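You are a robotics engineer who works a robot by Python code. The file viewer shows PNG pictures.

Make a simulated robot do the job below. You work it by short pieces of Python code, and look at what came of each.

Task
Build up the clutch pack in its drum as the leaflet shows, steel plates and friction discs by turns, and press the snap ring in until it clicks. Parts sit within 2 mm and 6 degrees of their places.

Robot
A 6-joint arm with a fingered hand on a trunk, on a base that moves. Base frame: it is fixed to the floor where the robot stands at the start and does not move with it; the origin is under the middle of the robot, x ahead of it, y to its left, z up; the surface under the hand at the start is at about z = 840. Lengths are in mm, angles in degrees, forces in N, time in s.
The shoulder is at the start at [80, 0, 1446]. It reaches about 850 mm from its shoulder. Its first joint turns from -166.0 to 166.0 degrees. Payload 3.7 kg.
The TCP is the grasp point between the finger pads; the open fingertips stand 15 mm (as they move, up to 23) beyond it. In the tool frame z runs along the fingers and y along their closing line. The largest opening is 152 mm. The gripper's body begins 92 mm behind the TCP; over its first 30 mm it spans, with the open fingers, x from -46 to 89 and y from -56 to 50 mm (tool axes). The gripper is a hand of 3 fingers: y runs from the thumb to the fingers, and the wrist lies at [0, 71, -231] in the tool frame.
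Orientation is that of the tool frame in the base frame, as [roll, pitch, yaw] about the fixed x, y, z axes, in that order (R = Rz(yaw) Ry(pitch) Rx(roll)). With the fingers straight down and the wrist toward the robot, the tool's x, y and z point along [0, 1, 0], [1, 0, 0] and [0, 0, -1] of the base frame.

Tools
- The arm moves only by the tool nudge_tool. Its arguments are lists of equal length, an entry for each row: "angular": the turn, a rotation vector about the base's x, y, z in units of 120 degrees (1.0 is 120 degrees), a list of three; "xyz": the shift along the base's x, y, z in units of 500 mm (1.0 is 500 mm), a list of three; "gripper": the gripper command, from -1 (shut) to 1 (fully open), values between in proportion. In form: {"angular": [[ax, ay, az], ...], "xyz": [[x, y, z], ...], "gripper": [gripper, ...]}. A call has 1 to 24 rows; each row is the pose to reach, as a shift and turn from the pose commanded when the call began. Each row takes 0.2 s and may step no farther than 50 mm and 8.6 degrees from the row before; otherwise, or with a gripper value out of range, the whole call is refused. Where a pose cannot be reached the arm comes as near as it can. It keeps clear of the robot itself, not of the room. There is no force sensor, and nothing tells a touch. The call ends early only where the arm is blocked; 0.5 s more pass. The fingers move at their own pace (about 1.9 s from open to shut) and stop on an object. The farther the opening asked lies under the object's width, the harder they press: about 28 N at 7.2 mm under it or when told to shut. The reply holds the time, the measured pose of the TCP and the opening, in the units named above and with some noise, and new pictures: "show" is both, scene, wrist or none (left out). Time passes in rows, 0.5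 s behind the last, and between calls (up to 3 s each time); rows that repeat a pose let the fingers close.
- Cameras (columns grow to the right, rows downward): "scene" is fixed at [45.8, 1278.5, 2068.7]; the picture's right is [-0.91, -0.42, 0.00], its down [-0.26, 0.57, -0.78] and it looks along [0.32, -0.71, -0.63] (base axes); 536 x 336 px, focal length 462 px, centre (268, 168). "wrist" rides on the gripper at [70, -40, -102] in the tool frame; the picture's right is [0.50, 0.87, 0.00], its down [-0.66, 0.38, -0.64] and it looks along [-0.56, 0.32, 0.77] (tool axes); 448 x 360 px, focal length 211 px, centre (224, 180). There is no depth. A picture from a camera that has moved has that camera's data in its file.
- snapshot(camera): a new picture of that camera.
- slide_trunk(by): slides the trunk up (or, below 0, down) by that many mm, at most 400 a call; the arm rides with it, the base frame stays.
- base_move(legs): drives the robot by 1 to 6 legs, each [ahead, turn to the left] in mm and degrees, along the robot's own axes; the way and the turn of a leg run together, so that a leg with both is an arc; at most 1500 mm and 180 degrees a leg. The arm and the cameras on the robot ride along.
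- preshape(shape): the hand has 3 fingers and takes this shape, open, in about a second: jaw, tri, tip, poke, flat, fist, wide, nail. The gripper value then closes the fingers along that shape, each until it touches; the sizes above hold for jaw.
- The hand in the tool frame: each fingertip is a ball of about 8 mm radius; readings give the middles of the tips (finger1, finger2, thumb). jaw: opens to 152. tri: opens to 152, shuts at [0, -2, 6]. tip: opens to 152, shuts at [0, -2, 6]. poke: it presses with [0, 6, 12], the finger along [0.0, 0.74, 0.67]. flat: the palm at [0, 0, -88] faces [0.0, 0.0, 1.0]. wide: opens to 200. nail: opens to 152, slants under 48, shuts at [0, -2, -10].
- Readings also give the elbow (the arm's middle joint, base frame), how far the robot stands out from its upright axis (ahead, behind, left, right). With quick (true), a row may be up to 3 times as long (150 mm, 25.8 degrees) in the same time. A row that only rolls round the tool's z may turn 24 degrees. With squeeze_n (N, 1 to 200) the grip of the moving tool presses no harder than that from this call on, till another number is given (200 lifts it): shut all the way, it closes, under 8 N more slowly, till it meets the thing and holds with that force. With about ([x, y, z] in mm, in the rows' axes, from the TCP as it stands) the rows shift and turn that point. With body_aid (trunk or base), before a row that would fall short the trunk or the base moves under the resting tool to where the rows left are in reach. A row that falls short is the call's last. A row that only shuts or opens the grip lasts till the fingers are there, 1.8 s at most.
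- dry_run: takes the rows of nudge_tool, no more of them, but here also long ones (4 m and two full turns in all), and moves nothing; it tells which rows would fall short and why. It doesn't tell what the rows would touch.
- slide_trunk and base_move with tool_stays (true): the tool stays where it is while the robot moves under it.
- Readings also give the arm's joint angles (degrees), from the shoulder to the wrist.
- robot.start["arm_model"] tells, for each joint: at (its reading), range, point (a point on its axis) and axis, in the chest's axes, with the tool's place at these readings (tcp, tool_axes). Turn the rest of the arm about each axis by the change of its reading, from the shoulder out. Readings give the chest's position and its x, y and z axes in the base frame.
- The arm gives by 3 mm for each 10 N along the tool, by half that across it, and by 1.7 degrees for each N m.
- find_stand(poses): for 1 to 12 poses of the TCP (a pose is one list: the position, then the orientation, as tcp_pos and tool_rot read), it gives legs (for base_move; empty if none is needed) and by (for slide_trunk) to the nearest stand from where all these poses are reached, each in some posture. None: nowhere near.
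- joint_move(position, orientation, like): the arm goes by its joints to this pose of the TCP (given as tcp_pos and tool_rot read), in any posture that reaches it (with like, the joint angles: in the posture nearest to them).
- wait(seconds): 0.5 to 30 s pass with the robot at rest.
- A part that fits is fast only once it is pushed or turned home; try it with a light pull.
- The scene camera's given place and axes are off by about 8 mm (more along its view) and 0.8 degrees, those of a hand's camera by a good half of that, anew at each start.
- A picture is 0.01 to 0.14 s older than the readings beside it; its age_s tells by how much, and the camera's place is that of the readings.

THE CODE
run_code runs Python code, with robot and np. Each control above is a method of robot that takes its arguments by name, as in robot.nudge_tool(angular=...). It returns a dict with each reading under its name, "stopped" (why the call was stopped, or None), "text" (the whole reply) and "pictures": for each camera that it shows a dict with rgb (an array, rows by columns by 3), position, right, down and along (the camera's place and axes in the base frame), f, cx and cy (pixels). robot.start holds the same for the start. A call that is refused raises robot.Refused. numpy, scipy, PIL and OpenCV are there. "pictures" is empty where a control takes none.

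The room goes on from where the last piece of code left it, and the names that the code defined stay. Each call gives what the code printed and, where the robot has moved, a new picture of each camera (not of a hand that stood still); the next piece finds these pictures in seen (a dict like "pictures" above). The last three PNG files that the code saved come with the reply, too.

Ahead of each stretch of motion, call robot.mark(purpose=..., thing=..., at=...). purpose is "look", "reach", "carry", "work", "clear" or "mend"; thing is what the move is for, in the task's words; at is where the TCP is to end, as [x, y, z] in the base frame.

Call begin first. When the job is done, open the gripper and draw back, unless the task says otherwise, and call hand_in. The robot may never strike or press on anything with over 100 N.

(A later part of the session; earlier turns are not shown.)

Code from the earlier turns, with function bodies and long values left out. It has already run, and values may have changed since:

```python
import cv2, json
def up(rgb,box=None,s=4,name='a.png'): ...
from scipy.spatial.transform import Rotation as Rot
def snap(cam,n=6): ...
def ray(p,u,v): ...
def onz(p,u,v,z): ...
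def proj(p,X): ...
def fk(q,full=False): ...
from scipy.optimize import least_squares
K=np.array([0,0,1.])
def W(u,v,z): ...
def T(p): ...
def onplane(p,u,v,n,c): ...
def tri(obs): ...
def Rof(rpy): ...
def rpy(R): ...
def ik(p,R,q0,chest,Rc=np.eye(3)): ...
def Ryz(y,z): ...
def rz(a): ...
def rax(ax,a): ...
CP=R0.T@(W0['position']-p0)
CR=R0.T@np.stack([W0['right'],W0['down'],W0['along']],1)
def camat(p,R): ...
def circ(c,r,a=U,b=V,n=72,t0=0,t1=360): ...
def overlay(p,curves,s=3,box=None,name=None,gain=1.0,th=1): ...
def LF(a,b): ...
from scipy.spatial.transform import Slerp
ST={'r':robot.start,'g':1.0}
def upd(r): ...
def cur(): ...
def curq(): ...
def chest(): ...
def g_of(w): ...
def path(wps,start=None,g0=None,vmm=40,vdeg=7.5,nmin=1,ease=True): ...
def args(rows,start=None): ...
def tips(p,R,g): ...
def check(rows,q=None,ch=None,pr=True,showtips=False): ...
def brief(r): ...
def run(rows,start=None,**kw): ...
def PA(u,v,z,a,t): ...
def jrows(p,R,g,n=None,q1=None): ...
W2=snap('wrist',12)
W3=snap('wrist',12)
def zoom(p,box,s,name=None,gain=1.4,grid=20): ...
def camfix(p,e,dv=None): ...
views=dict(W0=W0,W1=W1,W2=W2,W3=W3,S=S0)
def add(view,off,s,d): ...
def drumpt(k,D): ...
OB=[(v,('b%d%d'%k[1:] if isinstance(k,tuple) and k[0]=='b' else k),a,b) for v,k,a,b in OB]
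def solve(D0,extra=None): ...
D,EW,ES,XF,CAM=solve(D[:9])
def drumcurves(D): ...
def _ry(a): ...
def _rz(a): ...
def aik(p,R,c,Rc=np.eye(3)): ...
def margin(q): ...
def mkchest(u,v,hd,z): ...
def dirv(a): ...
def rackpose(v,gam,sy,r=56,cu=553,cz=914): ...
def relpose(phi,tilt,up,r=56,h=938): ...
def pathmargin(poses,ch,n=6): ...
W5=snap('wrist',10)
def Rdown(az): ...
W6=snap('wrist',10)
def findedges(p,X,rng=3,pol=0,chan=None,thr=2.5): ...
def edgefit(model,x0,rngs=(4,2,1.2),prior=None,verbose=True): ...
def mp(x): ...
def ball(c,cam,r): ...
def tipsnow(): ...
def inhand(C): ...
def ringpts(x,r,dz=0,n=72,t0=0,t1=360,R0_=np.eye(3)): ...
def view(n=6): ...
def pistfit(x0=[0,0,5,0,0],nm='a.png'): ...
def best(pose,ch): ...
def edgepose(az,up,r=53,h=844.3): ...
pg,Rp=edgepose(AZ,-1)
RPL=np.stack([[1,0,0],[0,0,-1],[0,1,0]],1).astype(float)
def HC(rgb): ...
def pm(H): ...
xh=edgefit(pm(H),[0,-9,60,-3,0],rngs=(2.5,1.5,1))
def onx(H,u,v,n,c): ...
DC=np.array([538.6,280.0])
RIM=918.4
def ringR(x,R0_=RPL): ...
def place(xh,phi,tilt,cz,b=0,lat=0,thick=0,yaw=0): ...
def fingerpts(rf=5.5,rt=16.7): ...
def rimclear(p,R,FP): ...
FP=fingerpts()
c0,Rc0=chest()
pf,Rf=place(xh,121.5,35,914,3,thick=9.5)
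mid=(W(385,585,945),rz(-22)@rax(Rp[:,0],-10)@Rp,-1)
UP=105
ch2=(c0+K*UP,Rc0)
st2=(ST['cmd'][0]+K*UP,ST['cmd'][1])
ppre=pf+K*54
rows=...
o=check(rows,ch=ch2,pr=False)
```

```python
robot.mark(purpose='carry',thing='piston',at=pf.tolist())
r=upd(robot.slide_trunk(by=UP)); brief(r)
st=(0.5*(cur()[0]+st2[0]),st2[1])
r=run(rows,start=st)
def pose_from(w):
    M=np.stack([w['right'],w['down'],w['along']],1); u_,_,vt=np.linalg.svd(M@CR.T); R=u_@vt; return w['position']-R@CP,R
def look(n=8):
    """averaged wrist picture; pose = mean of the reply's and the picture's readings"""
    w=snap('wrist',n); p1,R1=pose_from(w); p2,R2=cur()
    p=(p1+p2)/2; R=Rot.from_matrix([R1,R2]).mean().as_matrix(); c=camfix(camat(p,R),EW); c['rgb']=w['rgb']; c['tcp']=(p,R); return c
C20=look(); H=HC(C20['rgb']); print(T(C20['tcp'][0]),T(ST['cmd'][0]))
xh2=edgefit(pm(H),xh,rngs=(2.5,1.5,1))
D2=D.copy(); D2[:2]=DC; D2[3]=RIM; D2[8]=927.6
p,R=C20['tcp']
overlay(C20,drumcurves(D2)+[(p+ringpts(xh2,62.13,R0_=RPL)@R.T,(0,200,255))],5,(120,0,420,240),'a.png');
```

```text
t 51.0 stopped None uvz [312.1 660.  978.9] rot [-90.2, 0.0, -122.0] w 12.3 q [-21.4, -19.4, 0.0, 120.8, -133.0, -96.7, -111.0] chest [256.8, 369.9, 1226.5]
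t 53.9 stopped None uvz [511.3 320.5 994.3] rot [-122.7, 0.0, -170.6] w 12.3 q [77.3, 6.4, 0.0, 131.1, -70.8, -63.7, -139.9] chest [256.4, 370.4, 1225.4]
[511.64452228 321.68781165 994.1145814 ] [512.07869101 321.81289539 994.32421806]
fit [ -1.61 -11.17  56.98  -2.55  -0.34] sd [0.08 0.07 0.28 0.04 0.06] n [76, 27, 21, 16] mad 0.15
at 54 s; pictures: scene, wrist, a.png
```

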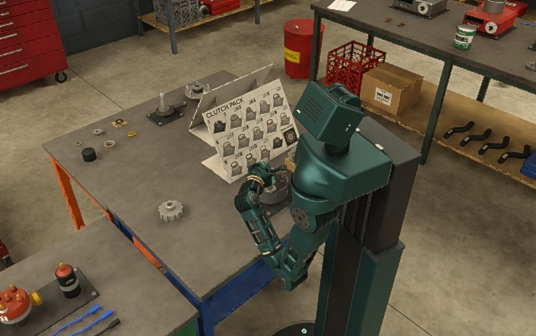

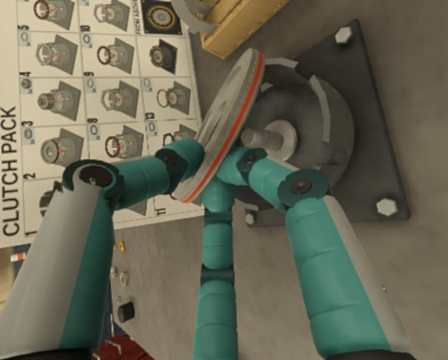

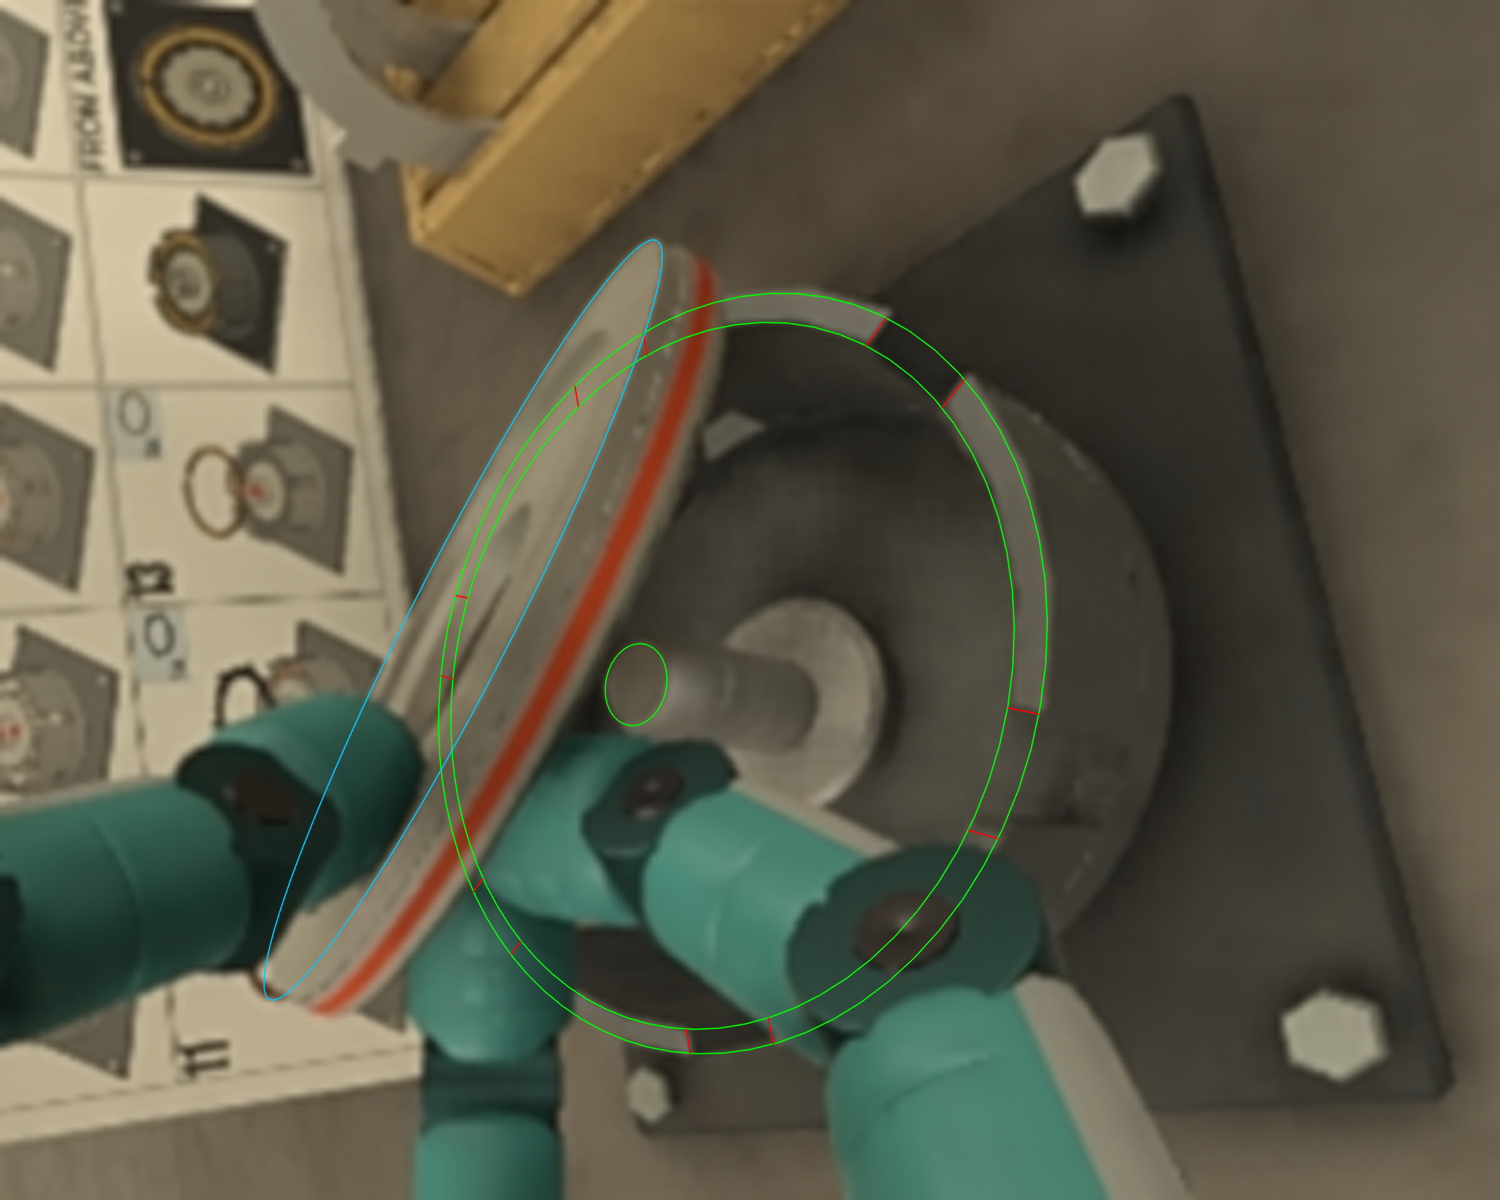

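```python
def raw(C): c=camat(*C['tcp']); c['rgb']=C['rgb']; return c
views['W20']=raw(C20)
add('W20',(120,0),5,{(210,1,'o'):(892,311),(210,1,'i'):(866,343),(210,-1,'o'):(970,373),(210,-1,'i'):(945,402),(150,1,'o'):(1046,710),(150,1,'i'):(1012,707),'b-1-1':(1117,177),'b-11':(1333,1034),'b11':(650,1093),'top':(636,684),'rk1':(415,240)})
OB=[o for o in OB if o[1] not in('pist','hubtop') and o[:2]!=('W20','top')]
import inspect
def solve(D0,e0,esd):
    cnt={}
    for o in OB: cnt[o[1]]=cnt.get(o[1],0)+1
    ob=[o for o in OB if not(isinstance(o[1],str) and cnt[o[1]]<2)]
    free=sorted({o[1] for o in ob if isinstance(o[1],str) and o[1]!='top'}); wv=[v for v in views if v[0]=='W']
    X0=[tri([(views[o[0]],o[2],o[3]) for o in ob if o[1]==k])[0] for k in free]
    def un(x):
        D=x[:9]; ew=x[9:15]; es=x[15:21]; dv=x[21:21+6*len(wv)].reshape(-1,6); X=x[21+6*len(wv):].reshape(-1,3)
        C={v:camfix(views[v],ew,dv[i]) for i,v in enumerate(wv)}; C['S']=camfix(views['S'],es); return D,ew,es,dv,dict(zip(free,X)),C
    def f(x):
        D,ew,es,dv,X,C=un(x); r=[]
        for v,k,a,b in ob: r+=list((proj(C[v],X[k] if k in X else drumpt(k,D))-[a,b])/0.35)
        return np.r_[r,(ew-e0)/esd,es/[6,6,10,.7,.7,.7],(dv/[.7,.7,.7,.15,.15,.15]).ravel()]
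    s=least_squares(f,np.r_[D0,e0,np.zeros(6+6*len(wv)),np.ravel(X0)],loss='soft_l1',f_scale=2)
    sd=np.sqrt(np.diag(np.linalg.inv(s.jac.T@s.jac)))
    D,ew,es,dv,X,C=un(s.x)
    print('D',D.round(2),'\nsd',sd[:9].round(2),'\new',ew.round(2),sd[9:15].round(2),'\nes',es.round(2),'\ndv',dv.round(2))
    for k in X: print(k,T(X[k]).round(1))
    res=s.fun[:2*len(ob)].reshape(-1,2)*.35; print('rms',np.sqrt((res**2).mean()),[(ob[i][:2],res[i].round(1).tolist()) for i in np.where(np.abs(res).max(1)>.8)[0]])
    return D,ew,es,X,C
print(EW)
Dn,EWn,ESn,XF,CAM=solve(D,EW.copy(),np.array([.6,.7,.7,.25,.25,.25]))
```

```text
[ 3.19884747e+00 -2.42159418e+00  4.21609871e+00 -1.24748831e-01
  3.27004697e-02  2.42369914e-03]
D [537.31 280.37   1.65 918.17  65.27  69.99   8.28   7.75 927.44] 
sd [0.66 0.55 0.18 0.87 0.37 0.39 0.06 0.06 0.88] 
ew [ 3.54 -2.35  4.12 -0.1   0.25 -0.03] [0.43 0.5  0.58 0.12 0.14 0.16] 
es [ 0.06  1.07 -0.32 -0.05 -0.16 -0.17] 
dv [[-0.12 -0.32  0.13 -0.07 -0.01 -0.08]
 [ 0.58  0.16 -0.35  0.06 -0.06 -0.  ]
 [-0.13  0.04 -0.14 -0.    0.06  0.02]
 [-0.59 -0.03  0.2  -0.03 -0.03  0.15]
 [ 0.27  0.13  0.16  0.05  0.   -0.03]]
b-1-1 [462.1 196.8 854.8]
b-11 [457.9 360.2 854.7]
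b1-1 [615.9 200.6 854.7]
b11 [609.1 364.  857.5]
lf1 [693.3 353.6 846.8]
rk1 [626.  112.9 885.2]
t1a [512.9  98.5 965.1]
t1b [522.7 100.6 972.4]
t1c [483.9  98.2 915.7]
rms 0.3382796106695617 [(('W3', (210, 1, 'o')), [-1.1, -0.7]), (('W3', (330, 1, 'i')), [1.4, 0.7]), (('W1', (270, -1, 'i')), [-1.1, 0.5])]
at 54 s; pictures: none, as the robot has not moved
```

```python
EW=EWn.copy(); D=Dn.copy(); ES=ESn.copy(); DC=np.array([537.5,280.4]); RIM=918.2; PSI=1.6
xh=np.array([-0.3,-11.1,58.6,-2.5,-0.3])
pf,Rf=place(xh,121.6,35,913.5,2.5,thick=9.5)
st=(0.5*(C20['tcp'][0]+ST['cmd'][0]),ST['cmd'][1])
rows=[(pf+K*h,Rf,-1) for h in (46,33,21,12,5,1,0)]
r=run(rows,start=st)
C21=look(); H=HC(C21['rgb']); print(T(C21['tcp'][0]),T(pf))
xh2=edgefit(pm(H),xh,rngs=(2.5,1.5,1))
p,R=C21['tcp']
overlay(C21,drumcurves(D)+[(p+ringpts(xh,62.13,R0_=RPL)@R.T,(0,200,255))],5,(100,0,400,260),'a.png');
```

```text
t 55.6 stopped None uvz [511.4 323.9 940. ] rot [-122.6, 0.0, -170.7] w 12.3 q [77.0, 1.0, 0.0, 123.4, -77.9, -60.3, -125.5] chest [256.3, 370.7, 1225.4]
[511.22212231 323.65055282 939.38191117] [510.90547859 322.93259562 939.51652568]
fit [ -0.78 -10.15  58.65  -2.54  -0.31] sd [0.08 0.08 0.31 0.05 0.06] n [73, 26, 18, 15] mad 0.19
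at 56 s; pictures: scene, wrist, a.png
```

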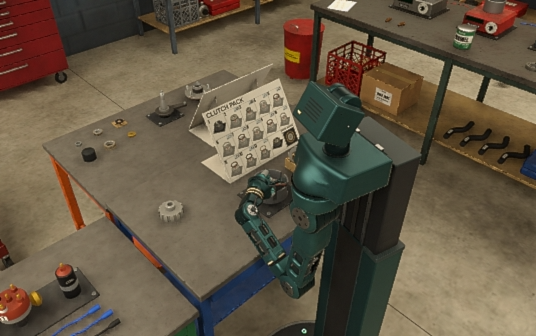

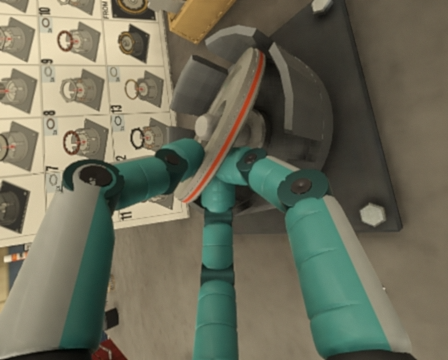

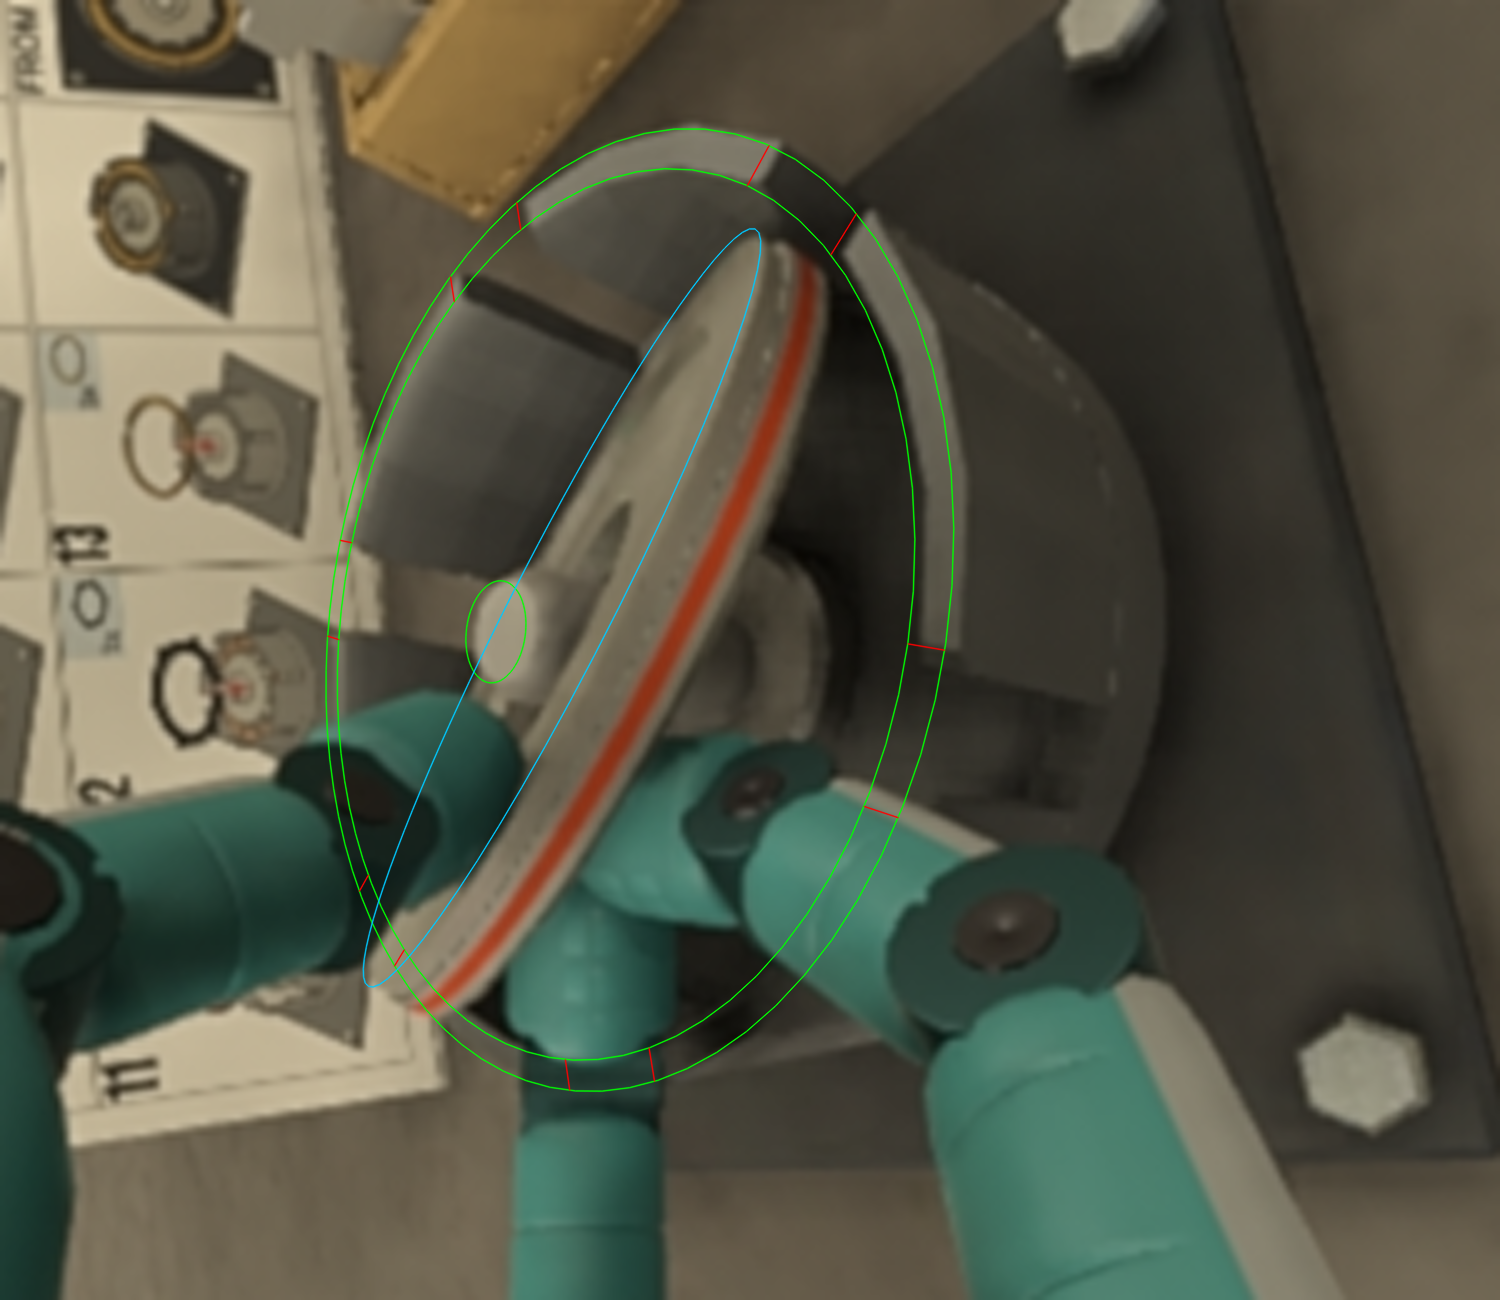

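```python
robot.mark(purpose='clear',thing='piston',at=(pf-Rf[:,2]*40-Rf[:,1]*8).tolist())
yv,zv=Rf[:,1],Rf[:,2]
rows=[(pf-yv*1.5,Rf,g_of(20)),(pf-yv*4,Rf,g_of(28)),(pf-yv*4.5,Rf,g_of(28)),(pf-yv*5-zv*6,Rf,g_of(28)),(pf-yv*5-zv*18,Rf,g_of(28)),(pf-yv*8-zv*40,Rf,g_of(28))]
r=run(rows,start=ST['cmd'])
C22=look()
c=W(DC[0],DC[1],0)
overlay(C22,drumcurves(D)+[(circ(c+K*875,62.1),(0,200,255))],5,(130,0,400,240),'a.png',1.3);
```

```text
t 57.2 stopped None uvz [495.8 349.1 966.5] rot [-122.3, 0.0, -170.5] w 27.4 q [71.5, 1.2, 0.0, 129.9, -78.5, -65.7, -131.9] chest [255.9, 371.4, 1224.9]
at 57 s; pictures: scene, wrist, a.png
```

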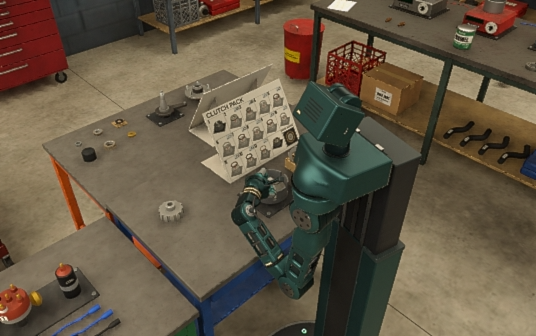

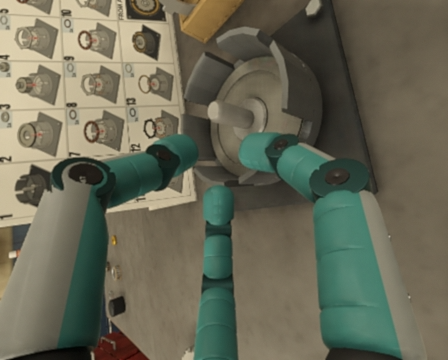

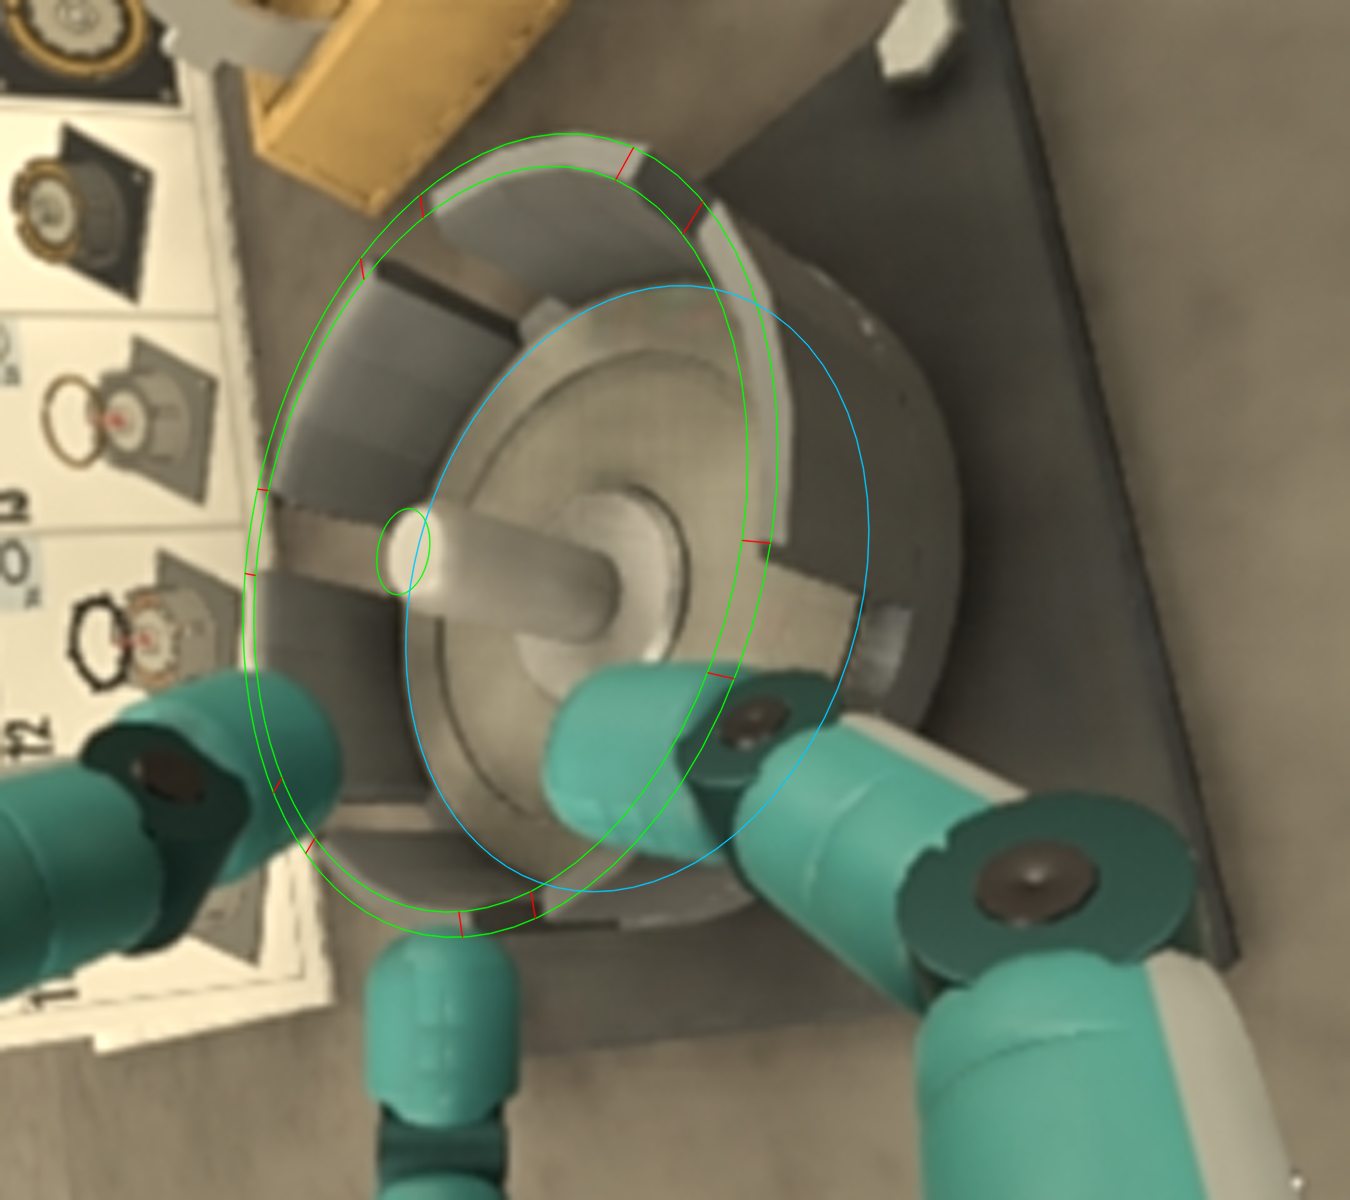

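```python
views['W21']=raw(C21); views['W22']=raw(C22)
add('W21',(100,0),5,{(210,1,'o'):(781,141),(210,1,'i'):(757,181),(210,-1,'o'):(872,209),(210,-1,'i'):(843,250),(150,1,'o'):(962,649),(150,1,'i'):(924,644),(270,-1,'o'):(526,201),(270,1,'o'):(458,275),'b-11':(1363,1074),'top':(504,632),'rk1':(352,150)})
add('W22',(130,0),5,{(210,1,'o'):(647,147),(210,1,'i'):(630,180),(210,-1,'o'):(717,202),(210,-1,'i'):(698,233),(150,1,'o'):(787,544),(150,1,'i'):(757,541),(270,-1,'o'):(432,194),(270,1,'o'):(372,260),'b-1-1':(918,38),'top':(415,552),'rk1':(262,150)})
img=W3['rgb']; tl_=(img[...,1]-img[...,0])
F2=[]
for y in (246,250,272,280,290,320,335,350):
    row=tl_[y,185:255]; m=np.clip((row-np.median(row[[0,1,2,-1,-2,-3]]))/(0.5*(row.max()-row[0])),0,1); F2.append((185.5+(m*np.arange(70)).sum()/m.sum(),y+.5))
print(np.round(F2,1))
for E_ in (EW,):
    Hh=HC(img); print([proj(Hh,np.array([-.866*rr,.5*rr,zz])).round(1).tolist() for rr,zz in ((84,6),(80,-42),(50,-80))])
Dn,EWn,ESn,XF,CAM=solve(D,np.array([3.2,-2.4,4.2,-.1,0,0]),np.array([.5,.7,.7,.25,.2,.25]))
```

```text
[[219.8 246.5]
 [219.9 250.5]
 [218.4 272.5]
 [218.3 280.5]
 [218.  290.5]
 [219.9 320.5]
 [218.5 335.5]
 [214.2 350.5]]
[[219.1, 246.5], [217.8, 304.7], [215.1, 369.9]]
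D [537.23 280.33   1.65 917.53  65.5   70.24   8.27   7.77 926.82] 
sd [0.62 0.45 0.15 0.66 0.29 0.31 0.05 0.05 0.67] 
ew [ 3.27 -2.42  4.23 -0.07  0.19 -0.02] [0.35 0.47 0.57 0.1  0.1  0.14] 
es [ 0.07  1.24 -1.55 -0.06 -0.16 -0.12] 
dv [[-0.24 -0.31 -0.03 -0.05 -0.02 -0.07]
 [ 0.44  0.18 -0.39  0.08 -0.07  0.02]
 [-0.15  0.1  -0.14  0.01  0.06  0.03]
 [-1.09 -0.04  0.34 -0.01 -0.01  0.19]
 [-0.2   0.5  -0.15  0.13  0.05 -0.03]
 [ 0.71 -0.36 -0.29 -0.02 -0.07 -0.05]
 [ 0.41 -0.07  0.76 -0.08 -0.05  0.06]]
b-1-1 [461.8 196.6 854. ]
b-11 [457.6 360.4 854. ]
b1-1 [616.3 200.3 853.5]
b11 [608.9 364.1 857. ]
lf1 [693.5 353.5 846.2]
rk1 [626.1 112.2 884.1]
t1a [512.8  97.7 964.5]
t1b [522.6  99.8 971.8]
t1c [483.7  97.5 914.9]
rms 0.3081626814391455 [(('W3', (210, 1, 'o')), [-1.2, -0.7]), (('W3', (330, 1, 'i')), [1.4, 0.6]), (('W1', (270, -1, 'i')), [-1.1, 0.6]), (('W0', (210, 1, 'i')), [0.1, -0.9])]
at 57 s; pictures: none, as the robot has not moved
```

```python
EW=EWn.copy(); D=Dn.copy(); ES=ESn.copy(); DC=np.array([537.3,280.4]); RIM=917.6
C5=camfix(W5,EW); C6=camfix(W6,EW)
print(tri([(C5,254/3,90/3),(C6,81.5,146.3),(camfix(W3,EW),187,290.1)])); hb=T(tri([(C5,254/3,90/3),(camfix(W3,EW),187,290.1)])[0]); print(hb)
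c0,Rc0=chest()
for az in (120,135,150,165): print(az,best((W(710,625,935),Rdown(az)),(c0,Rc0)),best((W(710,625,888),Rdown(az)),(c0,Rc0)),best((W(710,625,980),Rdown(az)),(c0+K*92,Rc0)),best((W(537,280,980),Rdown(az-30)),(c0+K*92,Rc0)),best((W(537,280,925),Rdown(az-30)),(c0+K*92,Rc0)))
ph=W(hb[0],hb[1],935); Rh=Rdown(150)
qg=max(aik(ph,Rh,c0,Rc0),key=margin)
rows=jrows(ph,Rh,g_of(62),q1=qg); check(rows,showtips=True);
```

```text
(array([893.33254009, 307.54082085, 891.21505071]), [[-1.3, 0.2], [0.6, -0.5], [0.1, 0.1]])
[709.61202599 623.51304212 890.82258749]
120 (17, [61, 66, 42, -39, -95, -112]) (11, [61, 64, 36, -39, -89, -107]) (11, [61, 64, 36, -39, -89, -107]) (6, [99, 37, 93, -39, -109, -132]) (14, [99, 33, 89, -38, -101, -126])
135 (23, [62, 61, 53, -34, -92, -127]) (24, [62, 58, 49, -34, -86, -123]) (24, [62, 58, 49, -34, -86, -123]) (11, [100, 35, 98, -32, -104, -144]) (19, [100, 30, 93, -31, -96, -139])
150 (27, [63, 58, 61, -27, -88, -142]) (32, [63, 54, 57, -27, -82, -139]) (32, [63, 54, 57, -27, -82, -139]) (15, [102, 33, 101, -22, -100, -155]) (20, [102, 28, 97, -22, -91, -152])
165 (16, [64, 55, 66, -18, -85, -156]) (18, [64, 52, 63, -18, -79, -154]) (18, [64, 52, 63, -18, -79, -154]) (5, [104, 32, 104, -12, -97, -167]) (7, [104, 27, 99, -12, -88, -165])
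goal [  63.   58.   61.  -27.  -88. -142.] 0.0
[517. 359. 955.] [  71.    4.  126.  -76.  -67. -132.] 0.0 [[499.0, 350.0, 942.0], [533.0, 371.0, 942.0], [527.0, 344.0, 970.0]]
[552. 378. 937.] [  70.    9.  120.  -71.  -69. -133.] 0.0 [[532.0, 368.0, 924.0], [567.0, 393.0, 924.0], [564.0, 361.0, 952.0]]
[585. 400. 922.] [  69.   15.  113.  -66.  -71. -134.] 0.0 [[564.0, 390.0, 909.0], [600.0, 418.0, 908.0], [600.0, 382.0, 936.0]]
[618. 426. 909.] [  69.   20.  106.  -61.  -73. -135.] 0.0 [[595.0, 416.0, 896.0], [631.0, 447.0, 896.0], [634.0, 407.0, 922.0]]
[647. 457. 900.] [  68.   27.   99.  -55.  -76. -136.] 0.0 [[622.0, 446.0, 888.0], [659.0, 481.0, 887.0], [667.0, 436.0, 911.0]]
[673. 491. 898.] [  67.   33.   91.  -49.  -78. -138.] 0.0 [[646.0, 479.0, 886.0], [683.0, 519.0, 885.0], [696.0, 470.0, 906.0]]
[693. 529. 900.] [  66.   40.   82.  -43.  -81. -139.] 0.0 [[664.0, 515.0, 890.0], [701.0, 561.0, 888.0], [720.0, 508.0, 905.0]]
[706. 568. 909.] [  64.   47.   74.  -36.  -84. -140.] 0.0 [[674.0, 552.0, 901.0], [710.0, 602.0, 900.0], [735.0, 546.0, 910.0]]
[710. 605. 925.] [  63.   54.   65.  -30.  -87. -141.] 0.0 [[677.0, 587.0, 918.0], [712.0, 643.0, 918.0], [743.0, 585.0, 921.0]]
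[710. 623. 935.] [  63.   58.   61.  -27.  -88. -142.] 0.0 [[676.0, 604.0, 929.0], [710.0, 662.0, 929.0], [743.0, 604.0, 929.0]]
at 57 s; pictures: none, as the robot has not moved
```

```python
p_,R_=cur(); sl=Slerp([0,1],Rot.from_matrix([R_,Rh]))
rows=path([(W(560,430,972),sl(.3).as_matrix(),g_of(40)),(W(680,585,955),sl(.85).as_matrix(),g_of(64)),(ph,Rh,g_of(64))])
o=check(rows,pr=False); print(max(e for q,e in o),min(margin(q) for q,e in o))
robot.mark(purpose='reach',thing='hub',at=W(hb[0],hb[1],888).tolist())
r=run(rows); print(r['fingertips'])
C23=look()
def mh(x): return [(c,circ(W(x[0],x[1],x[2]),r_,n=40)) for c in (C23,C5) for r_ in (x[3],x[4])]
xb=edgefit(mh,[hb[0],hb[1],hb[2],17.5,10])
overlay(C23,[m[1] for m in mh(xb)[:2]]+[circ(W(xb[0],xb[1],873),45)],7,(140,40,300,200),'a.png')
overlay(C5,[m[1] for m in mh(xb)[:2]]+[circ(W(xb[0],xb[1],873),45)],8,(30,0,170,100),'b.png');
```

```text
1.582495533080555e-11 17.38389327618762
t 59.6 stopped None uvz [710.4 623.5 936.5] rot [179.4, -0.4, -142.2] w 64.1 q [62.9, 58.6, 0.0, 59.0, -26.8, -87.7, -141.8] chest [255.9, 371.0, 1224.9]
[[35.3, 20.3, 5.9], [-34.9, 19.4, 5.6], [0.1, -40.4, 6.1]]
fit [709.4  623.63 889.63  17.27  10.12] sd [0.05 0.06 0.11 0.06 0.04] n [38, 41, 31, 41] mad 0.29
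at 60 s; pictures: scene, wrist, a.png, b.png
```

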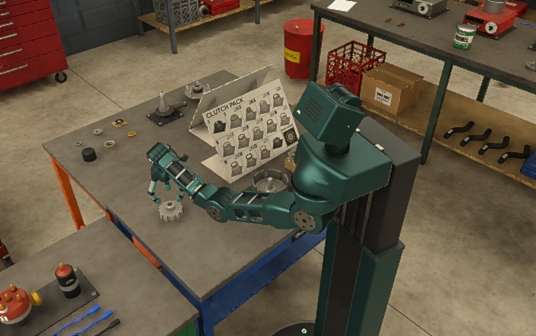

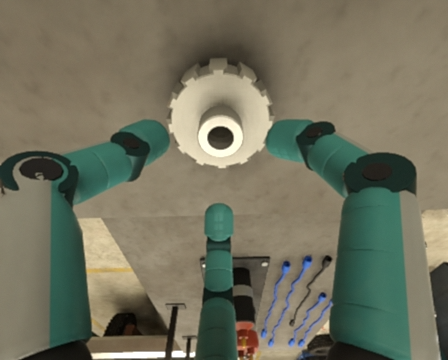

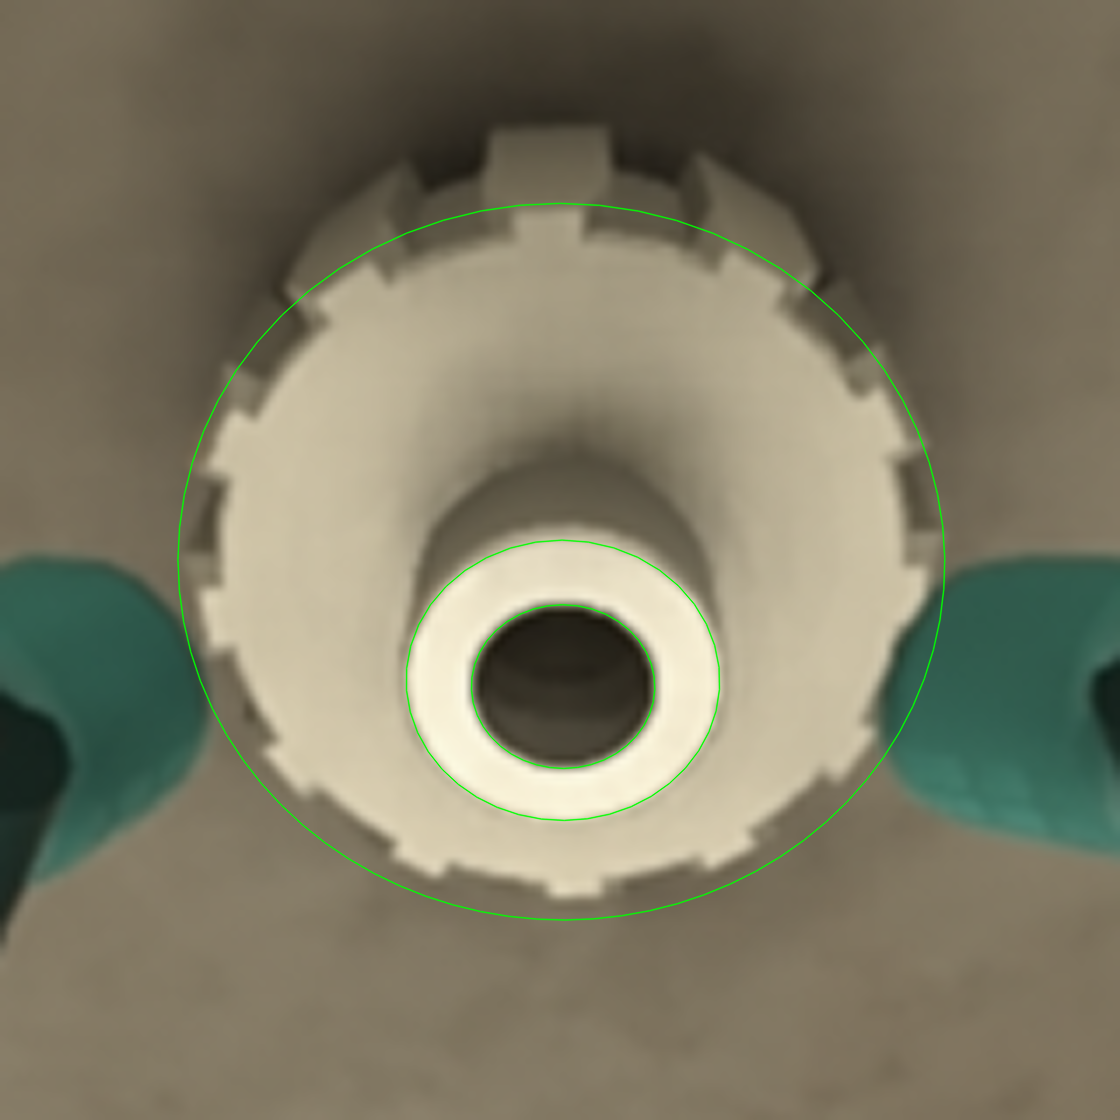

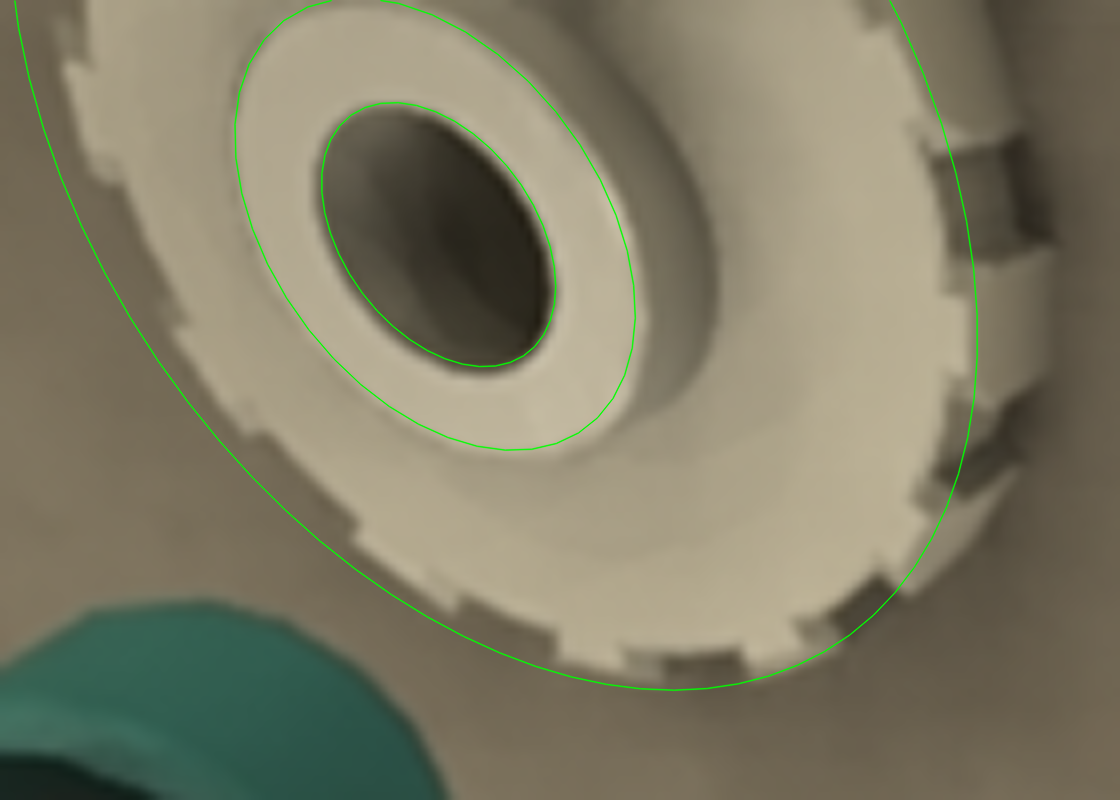

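```python
tp=[(549,210),(752,262),(888,420),(920,595),(858,752),(730,858),(577,897),(418,868),(285,772),(207,618),(220,438),(345,277)]
P_=np.array([T(onz(C23,140+a/7,40+b/7,872)) for a,b in tp]); cen=P_.mean(0); an=np.degrees(np.arctan2(P_[:,1]-cen[1],P_[:,0]-cen[0]))
print(cen.round(1),np.hypot(*(P_-cen)[:,:2].T).round(1),(((an+15)%30)-15).round(1)); HUBPH=np.mean(((an+15)%30)-15); print(HUBPH)
def rect(rgb,pts,n=600):
    Hm=cv2.getPerspectiveTransform(np.float32(pts)-.5,np.float32([[60,60],[n-60,60],[n-60,n-60],[60,n-60]]))
    return cv2.warpPerspective(np.asarray(rgb,np.float32),Hm,(n,n),flags=cv2.INTER_LANCZOS4)
zoom(C20,(135,0,195,45),20,'b.png',1.5,0)
zoom(dict(W2,rgb=W2['rgb'][::-1,::-1]),(310,220,380,295),16,'c.png',1.5,0);
```

```text
[709.4 622.4 872. ] [43.  42.9 42.  42.4 42.6 42.8 43.  42.9 42.5 42.5 42.6 42.9] [1.5 2.8 1.7 2.  1.9 1.4 2.1 2.3 2.3 1.7 1.8 1.2]
1.8776214864911533
at 60 s; pictures: b.png, c.png
```

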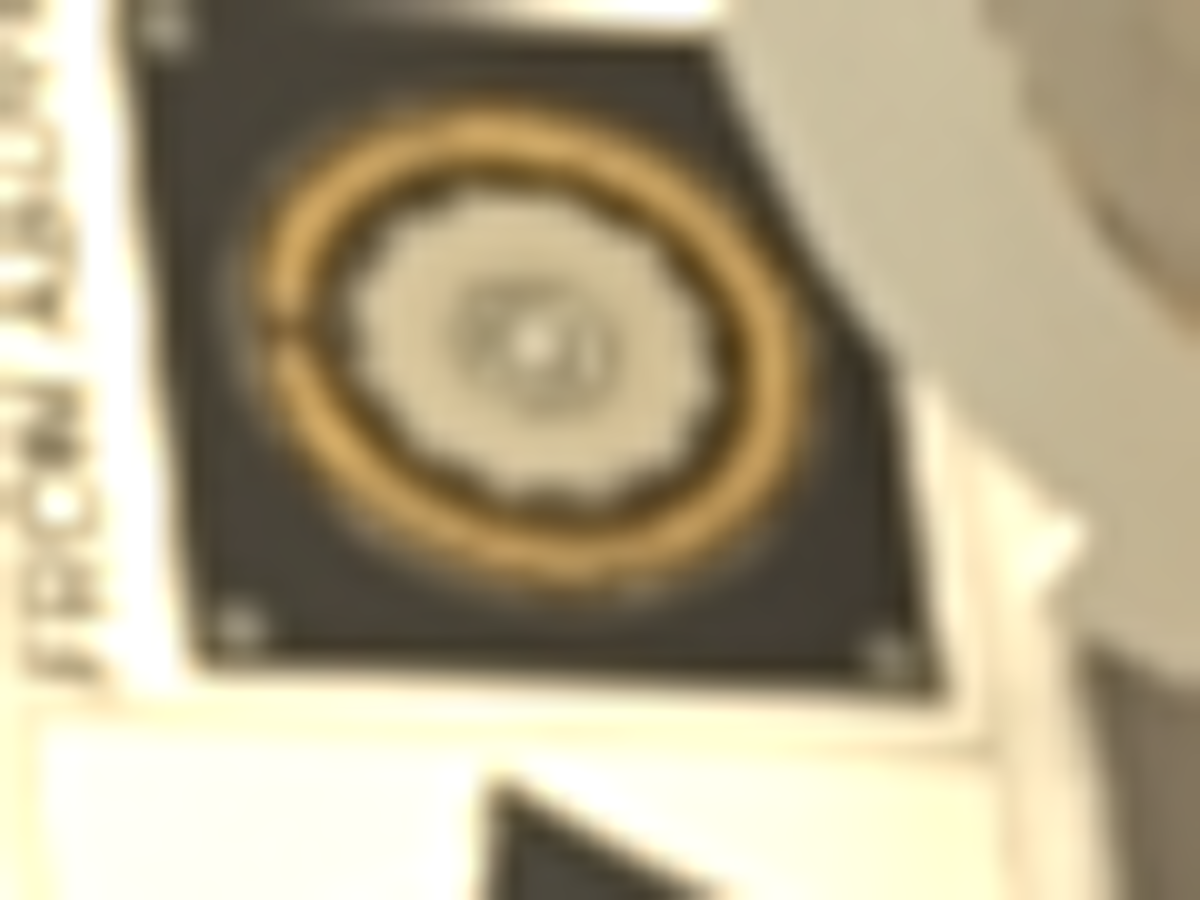

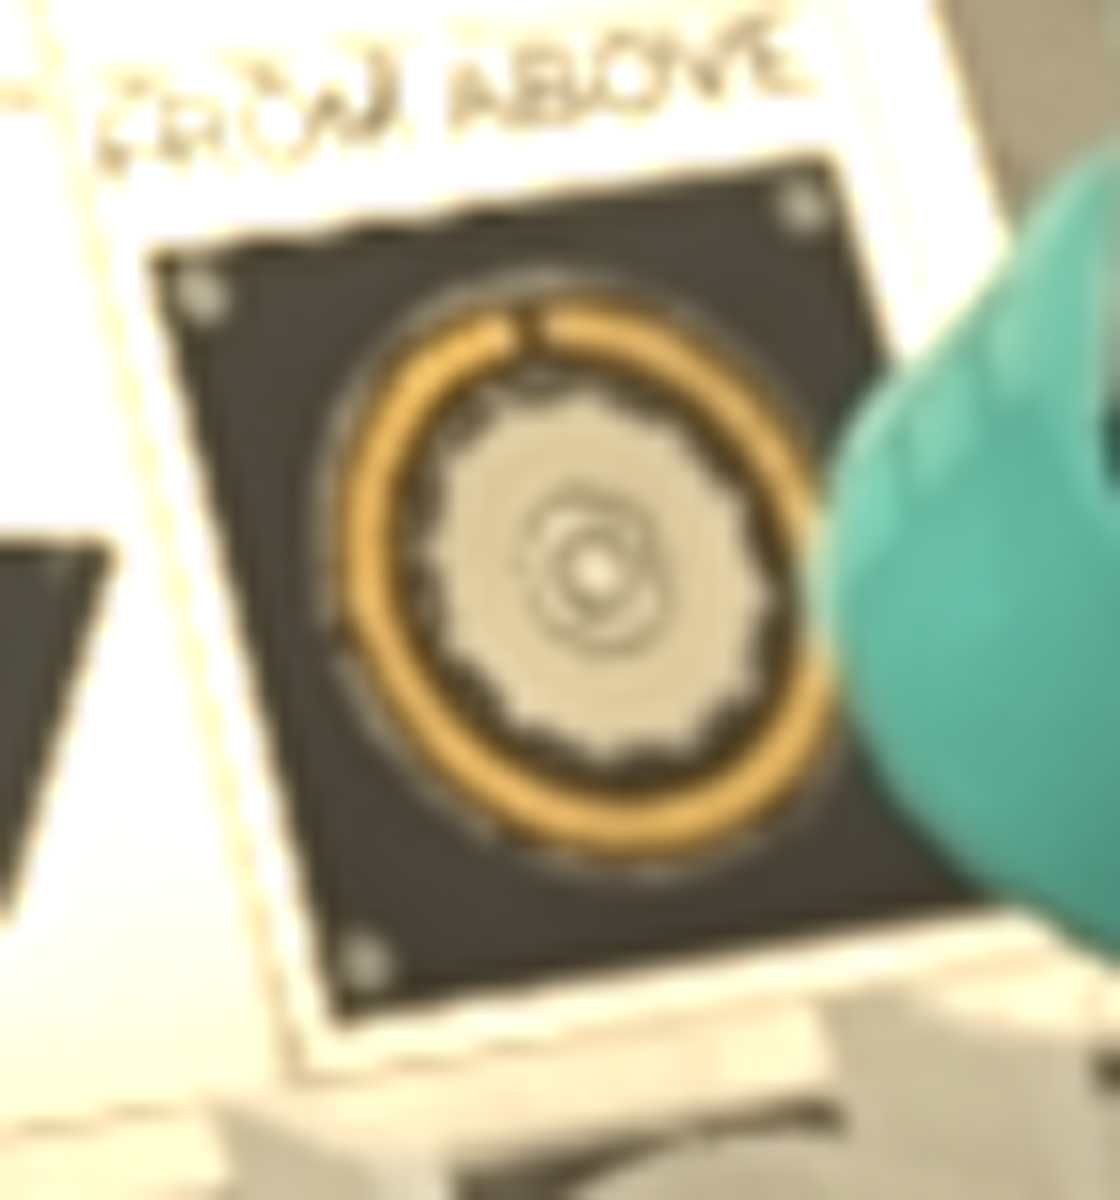

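```python
xb2=edgefit(lambda x:[(C23,circ(W(x[0],x[1],x[2]),r_,n=40)) for r_ in (17.27,10.12)],xb[:3]); print(T(C23['tcp'][0]),rpy(C23['tcp'][1]))
st=(C23['tcp'][0],C23['tcp'][1])
pgh=W(709.4,623.0,888.5)
rows=[(pgh+K*h,Rh,g_of(w_)) for h,w_ in ((38,58),(22,52),(9,48),(2,46),(0,46))]+[(pgh,Rh,-1)]*3
r=run(rows,start=st); print(r['fingertips'],T(tipsnow()).round(1))
C24=look(); H=HC(C24['rgb'])
def hubm(H): return lambda x:[(H,ringpts(x,r_,n=40)) for r_ in (17.27,10.12)]+[(H,ringpts(x,39.8,17.6,n=96))]
xhub=edgefit(lambda x:hubm(H)(np.r_[x,0,0])[:2],[0,0,-1])
overlay(H,[m[1] for m in hubm(H)(np.r_[xhub,0,0])],6,(120,50,320,250),'a.png');
```

```text
fit [709.31 623.92 888.9 ] sd [0.04 0.19 0.33] n [38, 41] mad 0.07
[711.0169572  623.61431158 937.01163183] [ 179.39966218   -0.45738145 -142.19437045]
t 62.8 stopped None uvz [708.8 622.4 886.2] rot [180.0, -0.1, -142.2] w 31.0 q [63.0, 53.7, 0.0, 58.3, -27.0, -82.0, -139.0] chest [256.3, 371.0, 1224.9]
[[19.0, 10.5, 4.9], [-21.8, 13.3, 6.2], [-0.2, -21.3, 4.3]] [[690.3 611.2 881.3]
 [708.2 647.9 880. ]
 [727.4 612.  881.9]]
fit [ 0.59 -1.32 -6.11] sd [0.28 0.15 0.38] n [24, 15] mad 0.36
at 63 s; pictures: scene, wrist, a.png
```

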